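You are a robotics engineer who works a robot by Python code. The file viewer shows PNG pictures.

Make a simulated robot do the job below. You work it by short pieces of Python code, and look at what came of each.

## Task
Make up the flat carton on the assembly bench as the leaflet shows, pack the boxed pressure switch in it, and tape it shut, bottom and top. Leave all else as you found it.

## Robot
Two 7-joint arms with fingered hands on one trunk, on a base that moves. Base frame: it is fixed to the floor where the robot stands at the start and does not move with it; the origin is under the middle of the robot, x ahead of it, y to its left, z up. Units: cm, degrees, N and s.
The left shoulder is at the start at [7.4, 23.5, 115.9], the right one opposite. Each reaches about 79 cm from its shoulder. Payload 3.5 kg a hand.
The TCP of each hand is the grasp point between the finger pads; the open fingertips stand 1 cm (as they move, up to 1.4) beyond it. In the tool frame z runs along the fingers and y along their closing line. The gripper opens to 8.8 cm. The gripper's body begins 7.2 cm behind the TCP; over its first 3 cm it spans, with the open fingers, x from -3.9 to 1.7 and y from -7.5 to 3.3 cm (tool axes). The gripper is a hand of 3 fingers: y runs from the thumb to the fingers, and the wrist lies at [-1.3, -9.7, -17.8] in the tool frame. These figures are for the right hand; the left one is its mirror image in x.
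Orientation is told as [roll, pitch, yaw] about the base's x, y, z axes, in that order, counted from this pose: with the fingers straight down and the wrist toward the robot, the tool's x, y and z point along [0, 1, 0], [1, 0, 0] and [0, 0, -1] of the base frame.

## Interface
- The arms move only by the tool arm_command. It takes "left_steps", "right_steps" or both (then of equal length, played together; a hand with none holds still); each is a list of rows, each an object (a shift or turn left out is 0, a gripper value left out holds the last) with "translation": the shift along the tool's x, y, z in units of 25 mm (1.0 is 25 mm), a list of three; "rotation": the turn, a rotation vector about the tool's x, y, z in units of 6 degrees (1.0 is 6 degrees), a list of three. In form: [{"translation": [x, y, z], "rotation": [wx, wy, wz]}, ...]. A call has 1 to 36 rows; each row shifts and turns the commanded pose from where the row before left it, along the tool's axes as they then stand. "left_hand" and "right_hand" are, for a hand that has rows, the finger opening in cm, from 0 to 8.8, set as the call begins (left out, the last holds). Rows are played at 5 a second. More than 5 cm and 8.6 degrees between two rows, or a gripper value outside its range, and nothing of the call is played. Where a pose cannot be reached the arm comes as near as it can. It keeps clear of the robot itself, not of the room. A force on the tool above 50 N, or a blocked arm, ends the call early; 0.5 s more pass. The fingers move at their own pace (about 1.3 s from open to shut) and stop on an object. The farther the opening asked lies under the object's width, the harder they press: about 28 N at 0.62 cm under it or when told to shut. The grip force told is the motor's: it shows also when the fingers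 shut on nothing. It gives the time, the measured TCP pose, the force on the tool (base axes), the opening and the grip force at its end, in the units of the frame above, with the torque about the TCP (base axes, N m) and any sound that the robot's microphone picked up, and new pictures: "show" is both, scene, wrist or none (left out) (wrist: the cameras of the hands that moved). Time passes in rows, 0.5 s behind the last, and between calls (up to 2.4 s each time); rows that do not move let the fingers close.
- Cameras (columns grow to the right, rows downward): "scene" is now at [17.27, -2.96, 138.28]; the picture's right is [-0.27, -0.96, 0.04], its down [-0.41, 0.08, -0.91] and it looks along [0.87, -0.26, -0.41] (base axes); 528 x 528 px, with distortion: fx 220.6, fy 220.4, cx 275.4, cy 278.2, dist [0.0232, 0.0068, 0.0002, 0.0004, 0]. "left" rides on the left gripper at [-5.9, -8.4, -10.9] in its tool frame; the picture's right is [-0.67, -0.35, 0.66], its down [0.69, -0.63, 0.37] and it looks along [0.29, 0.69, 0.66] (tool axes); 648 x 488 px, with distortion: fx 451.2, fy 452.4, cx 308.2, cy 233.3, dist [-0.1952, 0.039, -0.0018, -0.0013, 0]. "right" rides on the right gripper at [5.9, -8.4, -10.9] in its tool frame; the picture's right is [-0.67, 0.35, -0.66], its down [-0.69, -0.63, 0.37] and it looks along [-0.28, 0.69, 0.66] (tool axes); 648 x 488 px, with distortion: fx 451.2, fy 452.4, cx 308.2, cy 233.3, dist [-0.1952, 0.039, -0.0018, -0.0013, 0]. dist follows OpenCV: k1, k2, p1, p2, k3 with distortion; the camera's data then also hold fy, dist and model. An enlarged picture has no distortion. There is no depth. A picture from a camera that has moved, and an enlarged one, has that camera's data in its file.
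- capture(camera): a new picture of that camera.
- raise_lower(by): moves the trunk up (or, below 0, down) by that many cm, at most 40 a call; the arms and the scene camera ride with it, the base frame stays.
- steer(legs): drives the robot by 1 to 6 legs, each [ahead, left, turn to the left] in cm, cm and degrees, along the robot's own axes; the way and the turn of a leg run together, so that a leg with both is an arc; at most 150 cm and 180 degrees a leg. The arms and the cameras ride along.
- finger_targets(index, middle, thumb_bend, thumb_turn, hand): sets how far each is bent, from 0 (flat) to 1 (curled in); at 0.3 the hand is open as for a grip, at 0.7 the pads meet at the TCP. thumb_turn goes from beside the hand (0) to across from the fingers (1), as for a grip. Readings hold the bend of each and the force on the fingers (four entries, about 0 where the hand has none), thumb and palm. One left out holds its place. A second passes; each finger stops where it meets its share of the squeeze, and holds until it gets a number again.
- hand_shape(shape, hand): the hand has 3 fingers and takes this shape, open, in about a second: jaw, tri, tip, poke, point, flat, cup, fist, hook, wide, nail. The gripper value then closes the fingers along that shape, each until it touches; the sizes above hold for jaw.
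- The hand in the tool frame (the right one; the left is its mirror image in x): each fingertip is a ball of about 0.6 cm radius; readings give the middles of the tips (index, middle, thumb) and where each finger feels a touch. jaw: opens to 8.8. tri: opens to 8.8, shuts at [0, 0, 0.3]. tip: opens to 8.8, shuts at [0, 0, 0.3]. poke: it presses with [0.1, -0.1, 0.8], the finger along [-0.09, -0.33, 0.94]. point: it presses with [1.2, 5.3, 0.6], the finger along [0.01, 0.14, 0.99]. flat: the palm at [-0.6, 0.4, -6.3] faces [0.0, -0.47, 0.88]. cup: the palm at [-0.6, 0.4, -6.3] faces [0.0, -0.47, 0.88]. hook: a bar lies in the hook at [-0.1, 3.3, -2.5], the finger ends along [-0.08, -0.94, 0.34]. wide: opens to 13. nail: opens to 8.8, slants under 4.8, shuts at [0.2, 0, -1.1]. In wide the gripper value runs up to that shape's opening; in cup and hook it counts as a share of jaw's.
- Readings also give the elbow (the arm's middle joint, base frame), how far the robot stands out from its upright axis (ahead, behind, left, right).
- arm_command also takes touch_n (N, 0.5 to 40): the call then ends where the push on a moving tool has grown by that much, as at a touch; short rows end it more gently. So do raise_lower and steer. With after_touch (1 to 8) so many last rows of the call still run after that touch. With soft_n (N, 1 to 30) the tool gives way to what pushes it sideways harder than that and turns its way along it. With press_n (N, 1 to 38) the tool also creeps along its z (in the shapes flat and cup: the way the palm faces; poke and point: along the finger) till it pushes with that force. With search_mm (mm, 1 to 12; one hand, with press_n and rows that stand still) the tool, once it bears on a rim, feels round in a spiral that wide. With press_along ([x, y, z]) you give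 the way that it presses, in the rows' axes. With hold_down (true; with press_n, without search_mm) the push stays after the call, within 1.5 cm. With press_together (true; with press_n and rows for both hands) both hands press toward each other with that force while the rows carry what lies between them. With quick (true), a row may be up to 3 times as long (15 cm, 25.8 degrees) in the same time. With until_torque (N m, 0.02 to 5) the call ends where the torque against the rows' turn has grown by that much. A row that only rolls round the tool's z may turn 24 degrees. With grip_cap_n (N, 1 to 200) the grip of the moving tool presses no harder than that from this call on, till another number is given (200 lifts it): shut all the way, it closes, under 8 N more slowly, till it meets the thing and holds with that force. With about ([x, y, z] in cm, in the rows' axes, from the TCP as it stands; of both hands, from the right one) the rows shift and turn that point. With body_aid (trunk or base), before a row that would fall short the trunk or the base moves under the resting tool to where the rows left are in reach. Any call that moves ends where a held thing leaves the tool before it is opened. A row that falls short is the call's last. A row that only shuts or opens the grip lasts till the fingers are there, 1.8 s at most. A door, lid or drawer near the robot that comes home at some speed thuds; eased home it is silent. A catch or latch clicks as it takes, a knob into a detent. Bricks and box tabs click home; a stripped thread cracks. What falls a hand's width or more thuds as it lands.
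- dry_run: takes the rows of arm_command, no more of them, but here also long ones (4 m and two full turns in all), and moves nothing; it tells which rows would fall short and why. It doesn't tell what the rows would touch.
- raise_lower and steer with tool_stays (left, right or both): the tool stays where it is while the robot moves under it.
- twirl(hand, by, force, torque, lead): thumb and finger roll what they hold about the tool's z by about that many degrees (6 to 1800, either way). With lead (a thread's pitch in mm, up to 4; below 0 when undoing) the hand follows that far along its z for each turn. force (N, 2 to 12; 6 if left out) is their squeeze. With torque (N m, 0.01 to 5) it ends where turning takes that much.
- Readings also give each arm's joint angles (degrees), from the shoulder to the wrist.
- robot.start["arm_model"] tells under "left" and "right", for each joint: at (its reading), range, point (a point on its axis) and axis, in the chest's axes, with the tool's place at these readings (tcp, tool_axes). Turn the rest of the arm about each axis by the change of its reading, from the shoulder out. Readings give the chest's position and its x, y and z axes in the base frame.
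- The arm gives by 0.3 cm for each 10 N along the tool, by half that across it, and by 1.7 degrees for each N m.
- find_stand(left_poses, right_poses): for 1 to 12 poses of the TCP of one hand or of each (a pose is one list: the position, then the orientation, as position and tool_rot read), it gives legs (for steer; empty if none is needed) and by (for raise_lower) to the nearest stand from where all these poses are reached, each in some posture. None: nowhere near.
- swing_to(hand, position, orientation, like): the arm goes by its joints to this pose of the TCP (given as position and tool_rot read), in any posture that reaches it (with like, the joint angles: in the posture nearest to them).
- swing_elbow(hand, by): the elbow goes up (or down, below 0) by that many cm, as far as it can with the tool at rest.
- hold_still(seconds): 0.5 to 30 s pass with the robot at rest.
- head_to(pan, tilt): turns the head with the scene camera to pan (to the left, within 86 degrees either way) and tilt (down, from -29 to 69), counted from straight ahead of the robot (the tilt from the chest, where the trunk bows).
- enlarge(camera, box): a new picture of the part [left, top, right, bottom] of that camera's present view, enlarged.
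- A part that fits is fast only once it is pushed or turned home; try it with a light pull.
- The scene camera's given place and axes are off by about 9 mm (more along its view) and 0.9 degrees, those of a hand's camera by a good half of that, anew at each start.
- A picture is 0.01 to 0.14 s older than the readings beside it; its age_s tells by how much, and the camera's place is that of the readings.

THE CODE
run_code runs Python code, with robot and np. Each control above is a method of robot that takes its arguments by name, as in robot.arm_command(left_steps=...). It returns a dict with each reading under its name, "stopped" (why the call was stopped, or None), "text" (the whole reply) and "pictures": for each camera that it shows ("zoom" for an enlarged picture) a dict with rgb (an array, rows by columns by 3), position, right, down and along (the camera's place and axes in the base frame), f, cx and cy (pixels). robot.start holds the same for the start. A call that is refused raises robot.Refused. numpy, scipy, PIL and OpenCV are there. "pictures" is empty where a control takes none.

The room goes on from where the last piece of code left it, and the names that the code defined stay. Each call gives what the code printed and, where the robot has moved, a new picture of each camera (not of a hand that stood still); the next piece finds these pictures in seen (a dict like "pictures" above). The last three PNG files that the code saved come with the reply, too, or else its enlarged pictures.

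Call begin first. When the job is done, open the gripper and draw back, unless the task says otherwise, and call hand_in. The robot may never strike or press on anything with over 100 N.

Request:
begin()

```text
The code runs in /workdir/runs/start0.
t: 0.0
left_position: [55.42, 8.46, 104.98]
left_tool_rot: [0.0, 0.1, 0.1]
left_force: [-0.3, -0.2, 0.2]
left_moment: [0.01, 0.01, 0.01]
left_gripper_width: 8.76
left_finger_force: 0.0
left_shape: jaw
left_bend: [0.3, 0.3, 0.3, 0.97]
left_finger forces: [0.0, 0.1, 0.0, 0.0, 0.0, 0.0]
left_fingertips: [[-0.49, 4.91, 0.2], [0.86, 4.94, 0.25], [0.02, -4.99, 0.09]]
left_joint angles: [87.7, 47.2, -56.5, 103.2, 93.5, -111.4, 105.9]
left_elbow: [34.96, 35.92, 116.37]
right_position: [45.01, -30.14, 101.79]
right_tool_rot: [0.0, 0.1, 0.1]
right_force: [-0.5, 0.3, 0.2]
right_moment: [0.01, 0.02, 0.0]
right_gripper_width: 8.77
right_finger_force: 0.0
right_shape: jaw
right_bend: [0.3, 0.3, 0.3, 0.97]
right_finger forces: [0.0, 0.1, 0.1, 0.0, 0.0, 0.0]
right_fingertips: [[0.44, 4.93, 0.15], [-0.93, 4.99, 0.26], [-0.05, -4.96, 0.11]]
right_joint angles: [44.0, 89.4, -23.9, 130.4, -138.0, 88.3, -149.5]
right_elbow: [15.95, -52.69, 116.41]
trunk travel left (down, up): [-22.5, 23.0]
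robot x, y, heading: [-0.19, 0.03, -0.0]
stands out: [61.8, 23.0, 42.2, 59.2]
chest position: [1.6, -0.09, 114.78]
chest axes: [[0.9897, 0.0001, -0.1429], [0.0, 1.0, 0.0009], [0.1429, -0.0009, 0.9897]]
head pan, tilt: [-15.6, 16.6]
at 0 s; pictures: scene, right, left
```

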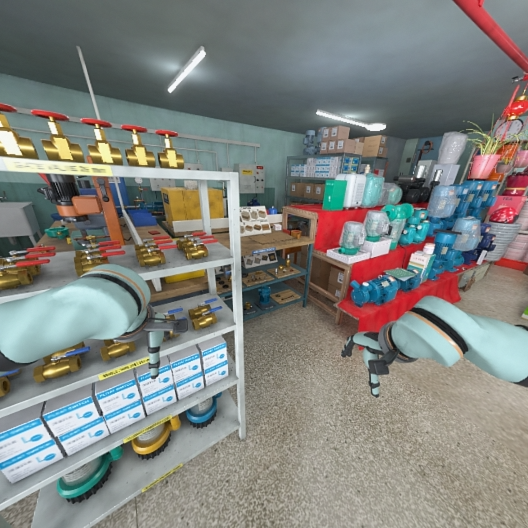

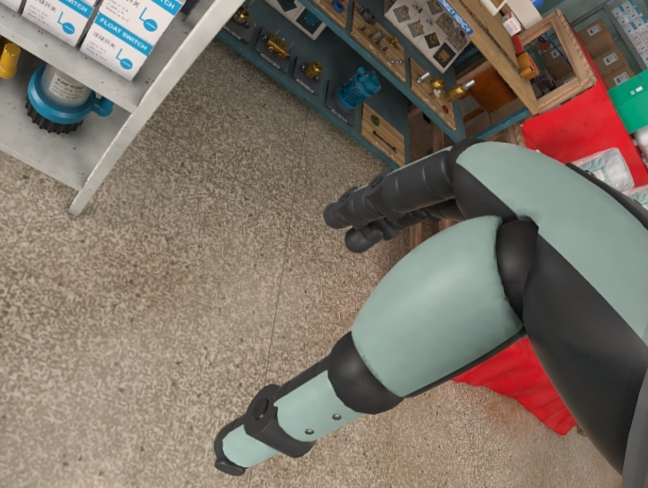

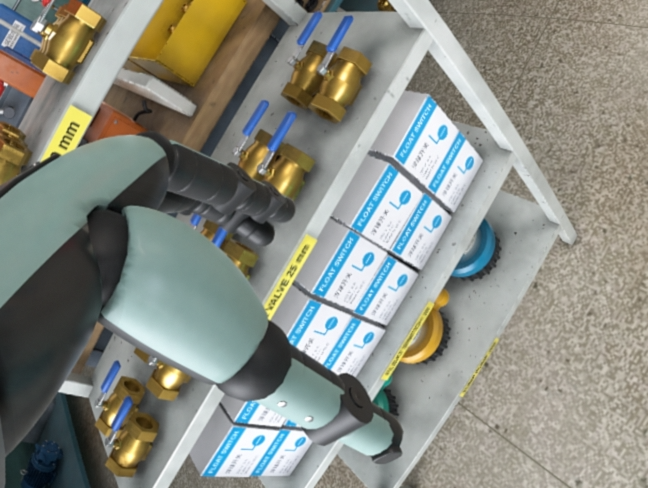

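```python
from PIL import Image
import cv2, os, json
print(robot.start.keys())
print(robot.start['arm_model'])
def save(p,name,scale=1):
    im=Image.fromarray(np.asarray(p['rgb'] if isinstance(p,dict) else p).astype(np.uint8))
    if scale!=1: im=im.resize((int(im.width*scale),int(im.height*scale)),Image.LANCZOS)
    im.save(name)
ims=[]
for pan in [80,30,-30,-80]:
    r=robot.head_to(pan=pan,tilt=10)
    ims.append(r['pictures']['scene']['rgb'])
print(r.keys()); print({k:v for k,v in r['pictures']['scene'].items() if k!='rgb'})
save(np.vstack([np.hstack(ims[:2]),np.hstack(ims[2:])]),'pan.png',1.4)
```

```text
dict_keys(['stopped', 'text', 't', 'left_position', 'left_tool_rot', 'left_force', 'left_moment', 'left_gripper_width', 'left_finger_force', 'left_shape', 'left_bend', 'left_finger forces', 'left_fingertips', 'left_joint angles', 'left_elbow', 'right_position', 'right_tool_rot', 'right_force', 'right_moment', 'right_gripper_width', 'right_finger_force', 'right_shape', 'right_bend', 'right_finger forces', 'right_fingertips', 'right_joint angles', 'right_elbow', 'trunk travel left (down, up)', 'robot x, y, heading', 'stands out', 'chest position', 'chest axes', 'head pan, tilt', 'pictures', 'arm_model'])
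{'left': {'at': [87.73, 47.23, -56.5, 103.21, 93.47, -111.37, 105.86], 'range': [[-66.0, 170.0], [-23.0, 147.0], [-147.0, 147.0], [2.0, 144.0], [-164.0, 164.0], [-164.0, 164.0], [-172.0, 172.0]], 'point': [[3.63, 17.4, 0.07], [5.61, 23.58, 1.9], [13.42, 27.99, 2.96], [32.91, 35.84, 6.3], [37.73, 28.08, 9.25], [42.18, 9.88, 14.41], [46.09, 9.87, 10.54]], 'axis': [[0.0008, -0.9556, -0.2947], [0.0365, -0.2945, 0.955], [-0.8647, -0.4884, -0.1175], [0.2461, -0.2078, -0.9467], [-0.2289, 0.9367, -0.2651], [-0.9414, 0.2357, -0.2411], [-0.7112, 0.0006, 0.703]], 'slides': [False, False, False, False, False, False, False], 'tcp': [54.34, 8.59, -1.78], 'tool_axes': [[-0.0006, 1.0, -0.0014], [0.9895, 0.0008, 0.1449], [0.1449, -0.0014, -0.9895]]}, 'right': {'at': [43.96, 89.43, -23.94, 130.45, -138.03, 88.32, -149.45], 'range': [[-66.0, 170.0], [-23.0, 147.0], [-147.0, 147.0], [2.0, 144.0], [-164.0, 164.0], [-164.0, 164.0], [-172.0, 172.0]], 'point': [[3.62, -17.2, 0.1], [5.0, -23.77, 0.64], [6.91, -32.58, 1.3], [14.04, -52.48, 3.73], [21.42, -46.86, 6.16], [32.45, -31.26, 9.77], [36.36, -31.26, 5.91]], 'axis': [[-0.0011, -0.9551, 0.2964], [-0.7178, -0.2056, -0.6652], [0.2114, -0.9747, 0.0732], [-0.3151, 0.0029, 0.9491], [0.5669, 0.8025, 0.1858], [0.0456, 0.745, -0.6655], [0.7109, -0.0004, -0.7033]], 'slides': [False, False, False, False, False, False, False], 'tcp': [44.6, -30.0, -6.42], 'tool_axes': [[-0.0006, 1.0, -0.0011], [0.9895, 0.0007, 0.1445], [0.1445, -0.001, -0.9895]]}}
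dict_keys(['stopped', 'text', 't', 'left_position', 'left_tool_rot', 'left_force', 'left_moment', 'left_gripper_width', 'left_finger_force', 'left_shape', 'left_bend', 'left_finger forces', 'left_fingertips', 'left_joint angles', 'left_elbow', 'right_position', 'right_tool_rot', 'right_force', 'right_moment', 'right_gripper_width', 'right_finger_force', 'right_shape', 'right_bend', 'right_finger forces', 'right_fingertips', 'right_joint angles', 'right_elbow', 'trunk travel left (down, up)', 'robot x, y, heading', 'stands out', 'chest position', 'chest axes', 'head pan, tilt', 'pictures'])
{'position': array([  9.17, -10.53, 140.68]), 'right': array([-0.9749, -0.1725,  0.1405]), 'down': array([-0.1702,  0.1715, -0.9704]), 'along': array([ 0.1433, -0.97  , -0.1966]), 'f': 220.6, 'cx': 275.4, 'cy': 278.2, 'fy': 220.4, 'dist': array([0.0232, 0.0068, 0.0002, 0.0004, 0.    ]), 'model': 'radial', 'age_s': 0.023}
at 7 s; pictures: scene, pan.png
```

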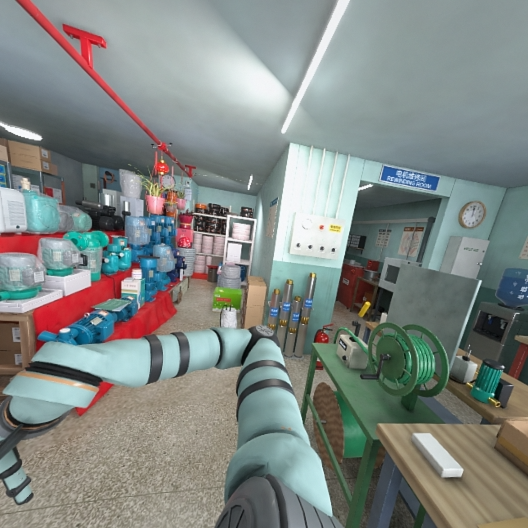

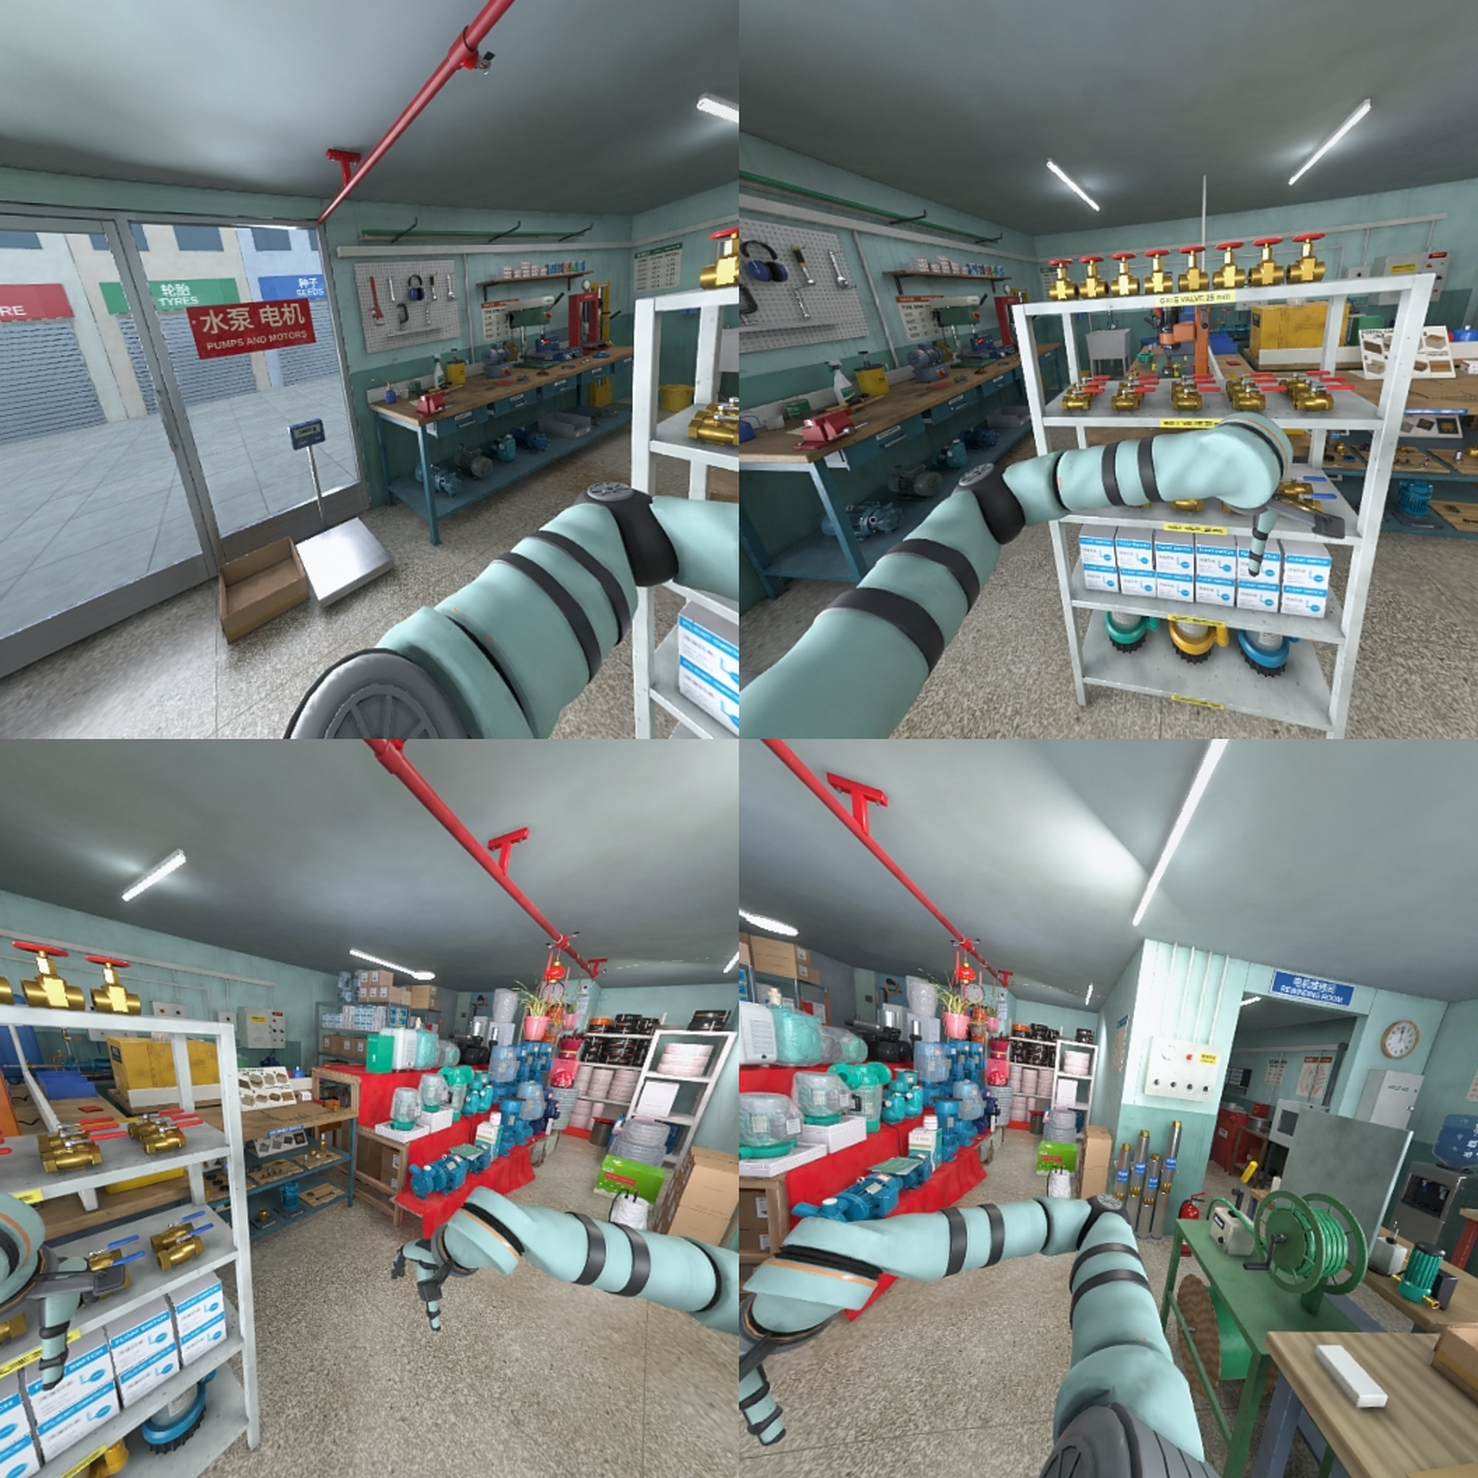

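```python
r=robot.head_to(pan=-12,tilt=10)
save(r['pictures']['scene'],'a.png',2)
z=robot.enlarge(camera='scene',box=[220,190,340,310])
print(z['pictures']['zoom']['rgb'].shape)
save(z['pictures']['zoom'],'b.png')
```

```text
(528, 528, 3)
at 9 s; pictures: scene, a.png, b.png
```

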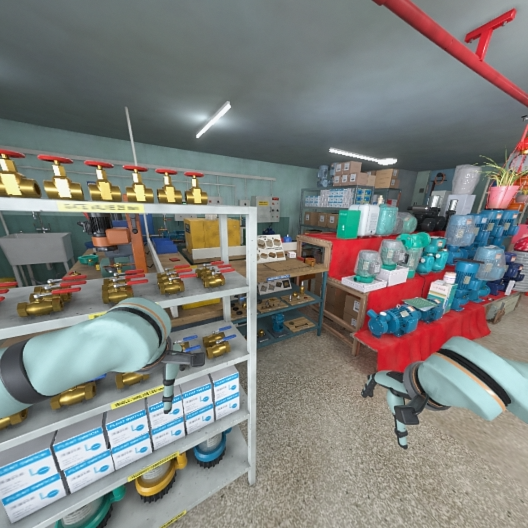

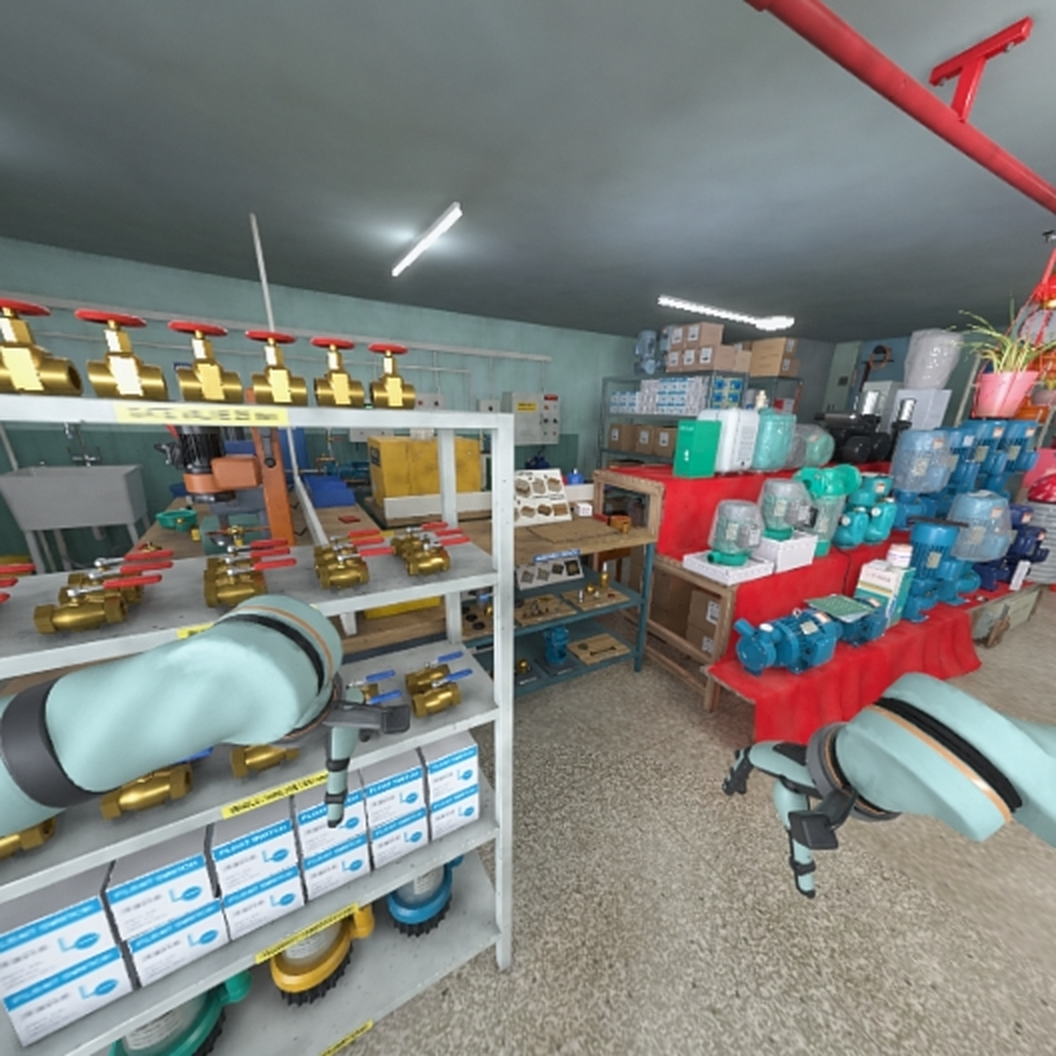

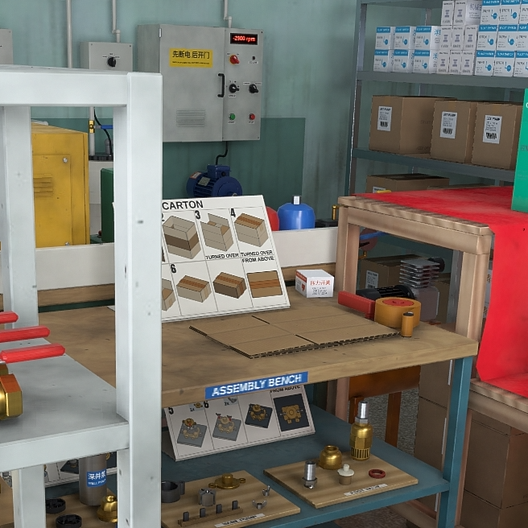

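```python
from scipy.spatial.transform import Rotation as Rot
np.set_printoptions(precision=2,suppress=True,linewidth=160)
def ray(p,u,v):
    K=np.array([[p['f'],0,p['cx']],[0,p.get('fy',p['f']),p['cy']],[0,0,1.]])
    if p.get('dist') is not None:
        x,y=cv2.undistortPointsIter(np.array([[[u,v]]],float),K,np.array(p['dist'],float),None,None,(cv2.TERM_CRITERIA_COUNT|cv2.TERM_CRITERIA_EPS,100,1e-9))[0,0]
    else:
        x,y=(u-K[0,2])/K[0,0],(v-K[1,2])/K[1,1]
    d=x*np.array(p['right'])+y*np.array(p['down'])+np.array(p['along'])
    return np.array(p['position'],float),d/np.linalg.norm(d)
def onz(p,u,v,z):
    o,d=ray(p,u,v); return o+d*(z-o[2])/d[2]
def proj(p,X):
    X=np.atleast_2d(np.array(X,float))-np.array(p['position'])
    c=np.stack([X@np.array(p['right']),X@np.array(p['down']),X@np.array(p['along'])],1)
    K=np.array([[p['f'],0,p['cx']],[0,p.get('fy',p['f']),p['cy']],[0,0,1.]])
    d=np.array(p['dist'],float) if p.get('dist') is not None else np.zeros(5)
    return cv2.projectPoints(c,np.zeros(3),np.zeros(3),K,d)[0][:,0]
def tri(obs):
    A=np.zeros((3,3));b=np.zeros(3);rs=[]
    for p,u,v in obs:
        o,d=ray(p,u,v);M=np.eye(3)-np.outer(d,d);A+=M;b+=M@o;rs.append((o,M))
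    X=np.linalg.solve(A,b)
    return X,[round(float(np.linalg.norm(M@(X-o))),2) for o,M in rs]
P0=r['pictures']['scene']; Z0=z['pictures']['zoom']
print({k:v for k,v in Z0.items() if k!='rgb'})
for n,(u,v) in dict(shelf=(252,485),benchleg=(319,335),stand=(355,355),red1=(378,371),red2=(486,337)).items():
    print(n,onz(P0,u,v,0))
for zz in (75,80,85,90): print(zz,onz(Z0,478,343,zz),onz(Z0,163,391,zz),onz(Z0,290,330,zz))
```

```text
{'position': array([ 17.6 ,  -2.32, 139.47]), 'right': array([-0.21, -0.98,  0.03]), 'down': array([-0.31,  0.04, -0.95]), 'along': array([ 0.93, -0.2 , -0.31]), 'f': 972.5, 'cx': 243.8, 'cy': 387.5, 'age_s': 0.042}
shelf [ 96.38 -10.42   0.  ]
benchleg [ 223.56 -100.89    0.  ]
stand [ 183.83 -122.64    0.  ]
red1 [ 159.86 -131.03    0.  ]
red2 [ 191.15 -292.88    0.  ]
75 [ 240.1  -112.18   75.  ] [210.89 -27.38  75.  ] [257.64 -67.    75.  ]
80 [ 222.84 -103.66   80.  ] [195.9  -25.44  80.  ] [239.02 -61.98  80.  ]
85 [205.59 -95.14  85.  ] [180.91 -23.49  85.  ] [220.41 -56.97  85.  ]
90 [188.33 -86.62  90.  ] [165.92 -21.55  90.  ] [201.79 -51.95  90.  ]
at 9 s; pictures: none, as the robot has not moved
```

```python
r=robot.head_to(pan=-75,tilt=25)
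P1=r['pictures']['scene']
save(P1,'a.png',2)
```

```text
at 10 s; pictures: scene, a.png
```

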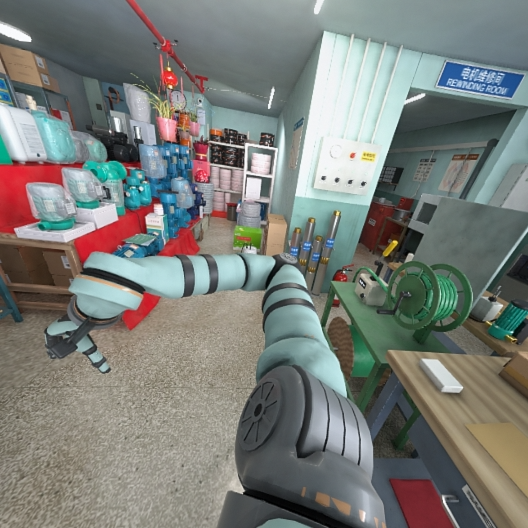

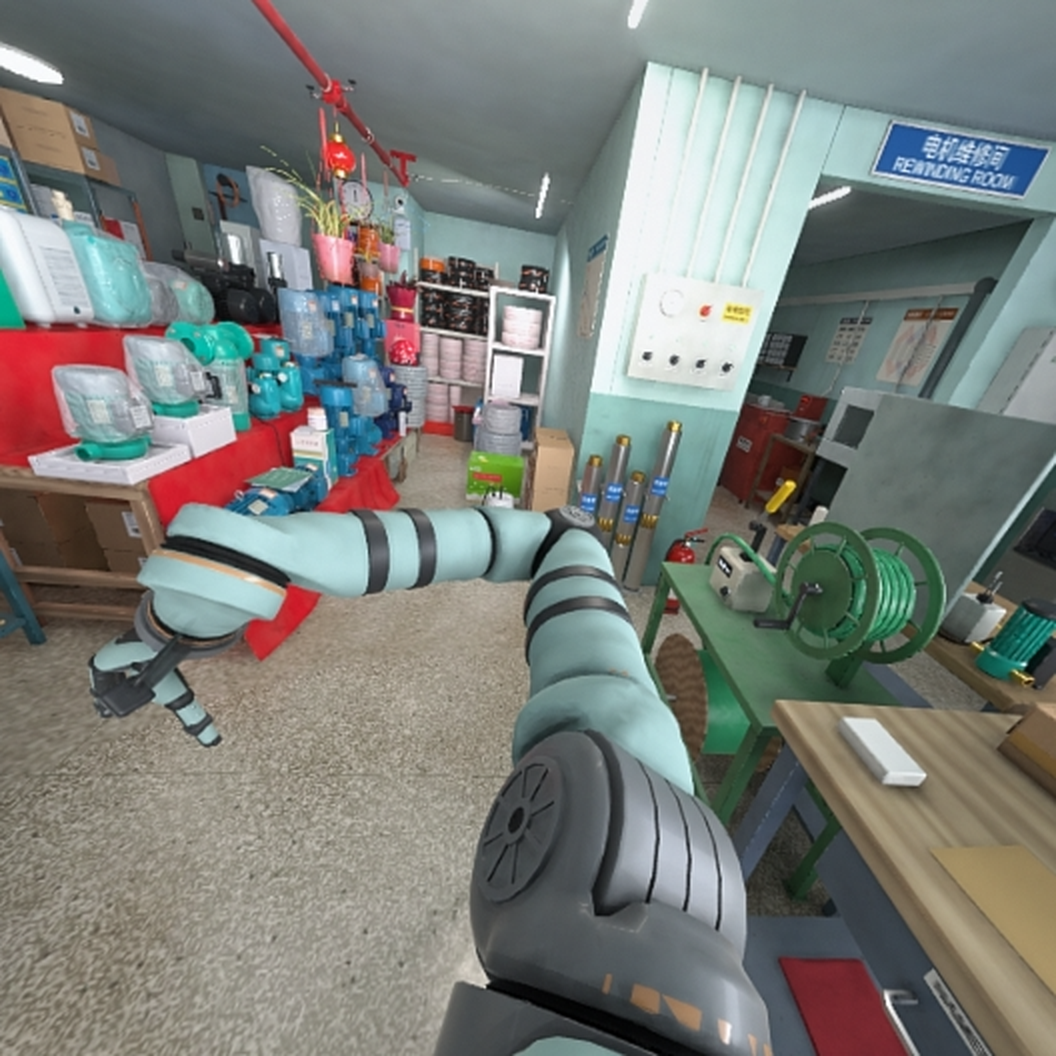

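```python
n_=np.array([.946,.325]);l_=np.array([-.325,.946])
for n,(u,v,zz) in dict(g1=(662,563,75),g2=(757,727,75),w1=(775,702,80),w2=(1056,1050,80),red=(262,660,0),leg=(38,641,0),pump=(630,590,0),bag=(495,510,30)).items():
    X=onz(P1,u/2,v/2,zz);print(n,X,X[:2]@n_,X[:2]@l_)
r=robot.steer(legs=[[22,-55,10]])
print(r['text'])
```

```text
g1 [  -0.81 -146.     75.  ] -48.21802197729087 -137.85118879882143
g2 [-21.58 -82.53  75.  ] -47.23697773039771 -71.06297490915034
w1 [-23.62 -85.11  80.  ] -50.0045393804066 -72.83596532266183
w2 [-41.78 -44.62  80.  ] -54.02251870297447 -28.632381851537698
red [ 145.34 -123.01    0.  ] 97.51841618102507 -163.6029388782815
leg [ 224.01 -101.3     0.  ] 178.99037528851954 -168.62953529203205
pump [   4.82 -257.61    0.  ] -79.15951040939309 -245.26215067709296
bag [ 100.36 -262.52   30.  ] 9.624346319065365 -280.96365824827956
t: 14.3
left_position: [79.73, -34.76, 104.97]
left_tool_rot: [0.2, 0.2, 10.1]
left_force: [0.4, -0.4, 0.4]
left_moment: [-0.02, 0.02, -0.02]
left_gripper_width: 8.76
left_finger_force: 0.0
left_shape: jaw
left_bend: [0.3, 0.3, 0.3, 0.97]
left_finger forces: [0.0, 0.0, 0.0, 0.0, 0.0, 0.0]
left_fingertips: [[-0.49, 4.91, 0.2], [0.86, 4.94, 0.25], [0.02, -4.99, 0.09]]
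left_joint angles: [87.8, 47.2, -56.5, 103.1, 93.5, -111.4, 105.8]
left_elbow: [54.67, -11.47, 116.28]
right_position: [76.29, -74.47, 101.71]
right_tool_rot: [0.1, 0.2, 10.1]
right_force: [0.0, 0.9, -0.3]
right_moment: [0.03, -0.03, -0.03]
right_gripper_width: 8.78
right_finger_force: 0.0
right_shape: jaw
right_bend: [0.3, 0.3, 0.3, 0.97]
right_finger forces: [0.0, 0.0, 0.0, 0.1, 0.0, 0.1]
right_fingertips: [[0.44, 4.93, 0.15], [-0.93, 4.99, 0.26], [-0.05, -4.96, 0.11]]
right_joint angles: [44.0, 89.4, -24.0, 130.4, -138.0, 88.3, -149.5]
right_elbow: [51.65, -101.62, 116.34]
trunk travel left (down, up): [-22.5, 23.0]
robot x, y, heading: [26.58, -52.72, 10.2]
stands out: [61.9, 26.0, 42.0, 59.2]
chest position: [28.07, -52.61, 114.8]
chest axes: [[0.9743, 0.1736, -0.1432], [-0.1752, 0.9845, 0.0017], [0.1413, 0.0235, 0.9897]]
head pan, tilt: [-75.0, 25.0]
at 14 s; pictures: scene, right, left
```

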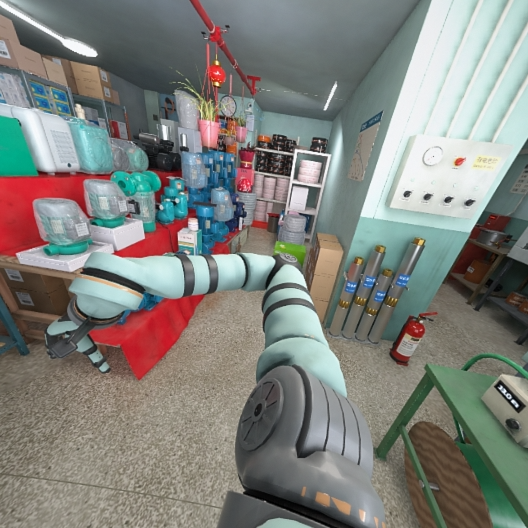

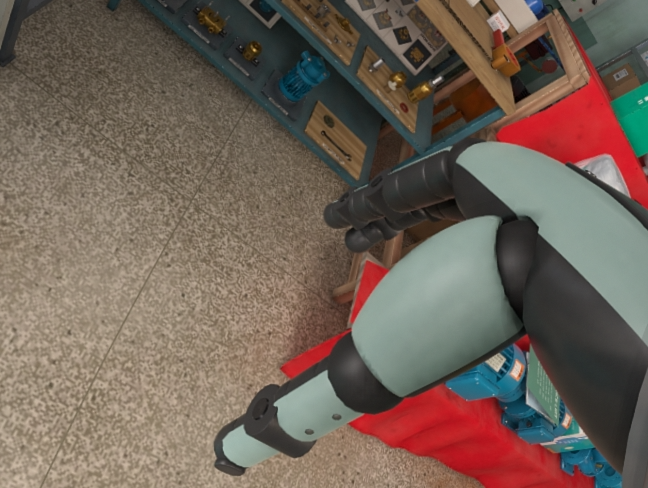

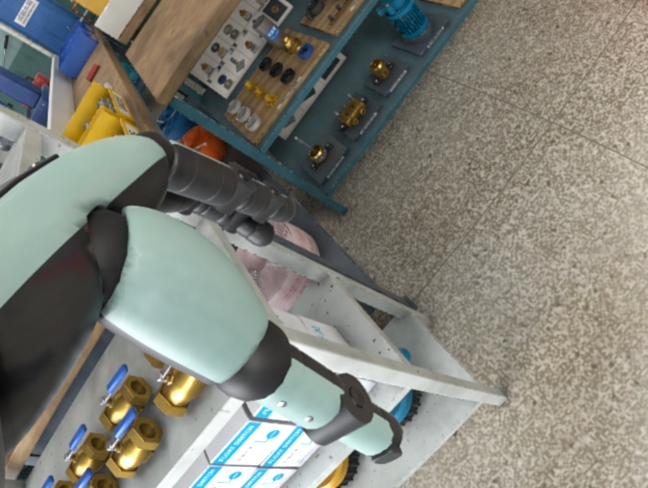

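```python
S=r
def leg_to(x,y,h):
    x0,y0,h0=S['robot x, y, heading']
    dh=h-h0; a=np.radians(h0+dh/2); th=np.radians(dh)
    k=1 if abs(th)<1e-6 else (th/2)/np.sin(th/2)
    dx,dy=x-x0,y-y0
    return [k*(dx*np.cos(a)+dy*np.sin(a)),k*(-dx*np.sin(a)+dy*np.cos(a)),dh]
t=35*n_-100*l_
S=robot.steer(legs=[leg_to(t[0],t[1],19)])
print(S['stopped'],S['robot x, y, heading'])
S=robot.head_to(pan=0,tilt=22)
P2=S['pictures']['scene']
save(P2,'a.png',2)
```

```text
None [64.99, -82.63, 19.1]
at 20 s; pictures: scene, right, left, a.png
```

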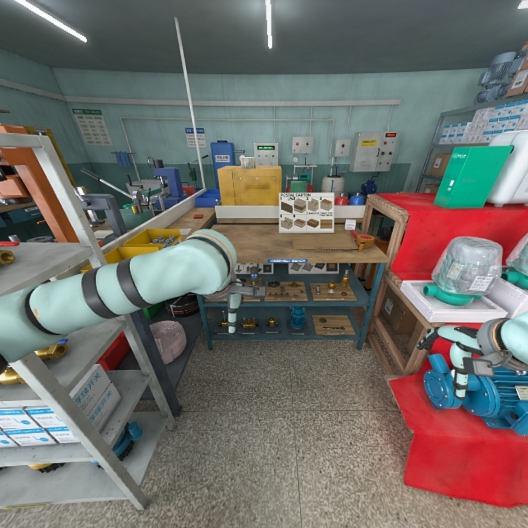

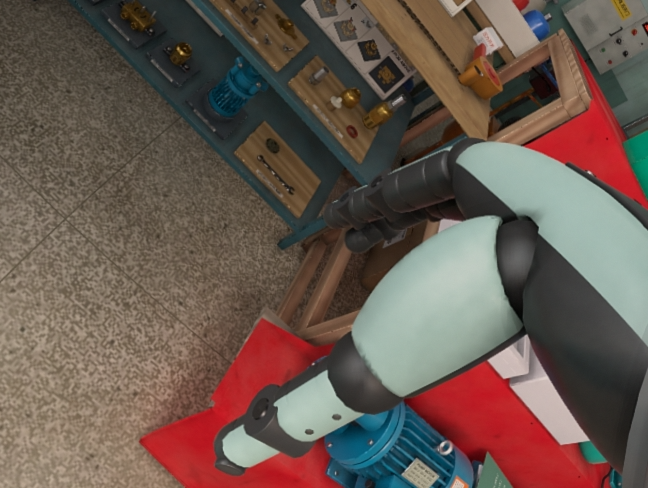

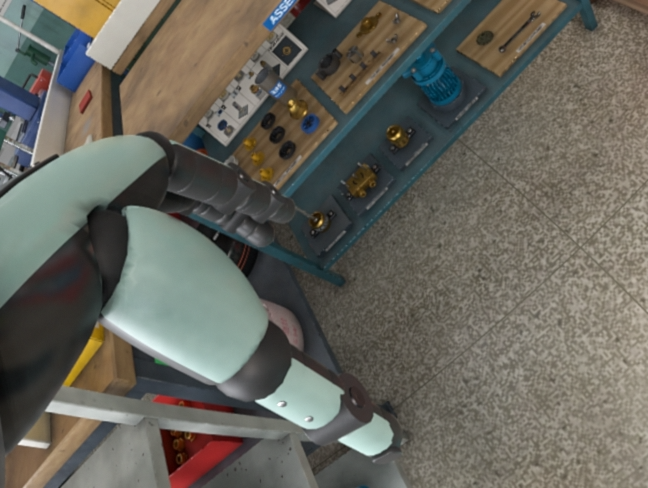

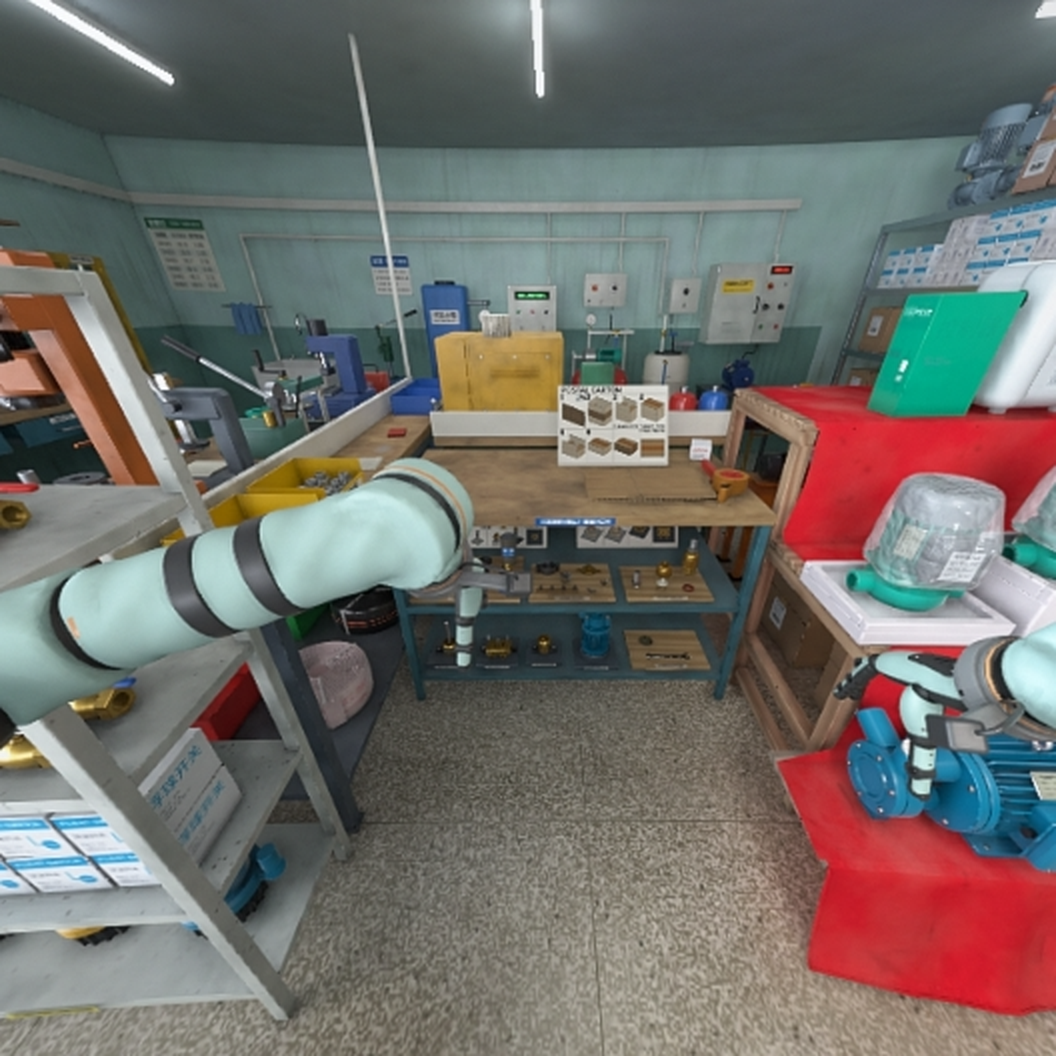

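```python
def B(X): return np.array([X[:2]@n_,X[:2]@l_,X[2]])
for n,(u,v,zz) in dict(legL=(420,697,0),legR=(719,697,0),shelf=(290,1018,0),shelfb=(342,858,0),lb=(353,830,0),red=(808,968,0),top=(775,517,80)).items():
    print(n,B(onz(P2,u/2,v/2,zz)))
print('corner',tri([(Z0,478,343),(P2,775/2,516/2)]))
print('stand top',[B(tri([(Z0,492,232),(P2,817/2,428/2)])[0])])
z=robot.enlarge(camera='scene',box=[272,185,342,240]);save(z['pictures']['zoom'],'a.png',2)
z=robot.enlarge(camera='scene',box=[285,205,395,275]);Z2=z['pictures']['zoom'];save(Z2,'b.png',2)
```

```text
legL [176.63 -46.3    0.  ]
legR [ 177.23 -165.41    0.  ]
shelf [ 88.07 -42.04   0.  ]
shelfb [118.8 -39.8   0. ]
lb [126.24 -39.86   0.  ]
red [  96.61 -159.09    0.  ]
top [ 174.76 -166.37   80.  ]
corner (array([214.61, -99.63,  82.32]), [0.07, 0.07])
stand top [array([ 179.1 , -173.23,  105.6 ])]
at 20 s; pictures: a.png, b.png
```

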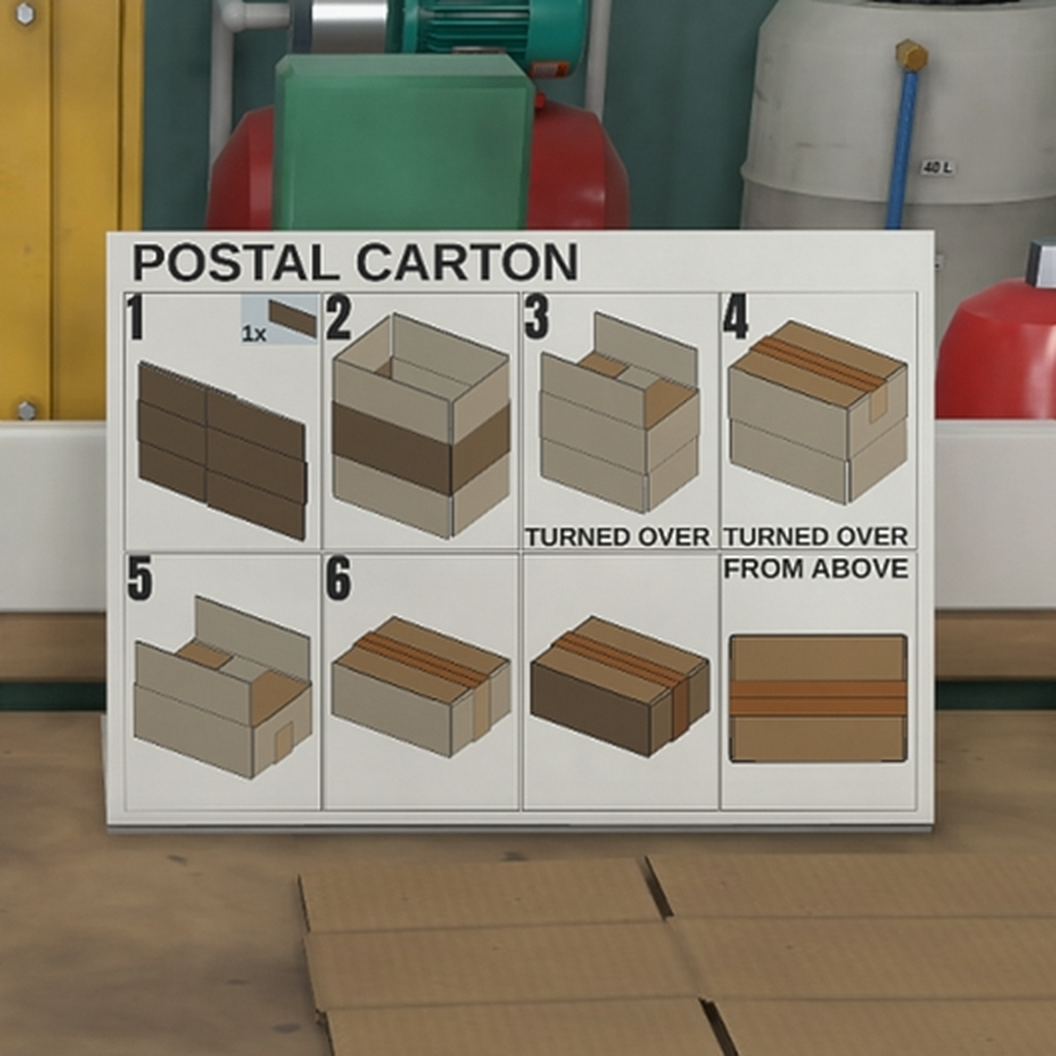

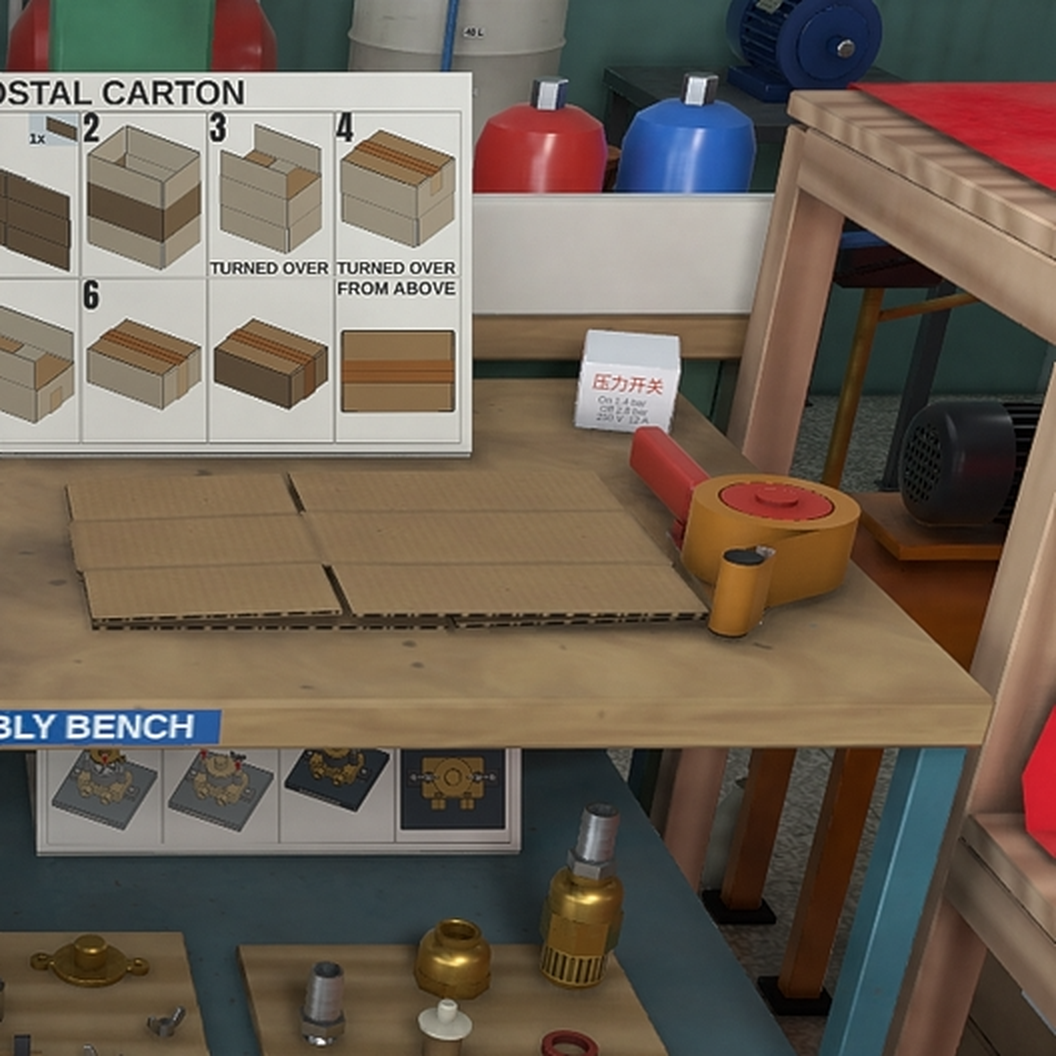

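```python
t=112*n_-103*l_
S=robot.steer(legs=[leg_to(t[0],t[1],19)])
print(S['stopped'],S['robot x, y, heading'],S['stands out'])
S=robot.head_to(pan=-18,tilt=35)
P3=S['pictures']['scene']
save(P3,'a.png',2)
```

```text
None [139.47, -60.85, 18.9] [61.9, 25.2, 42.1, 59.2]
at 26 s; pictures: scene, right, left, a.png
```

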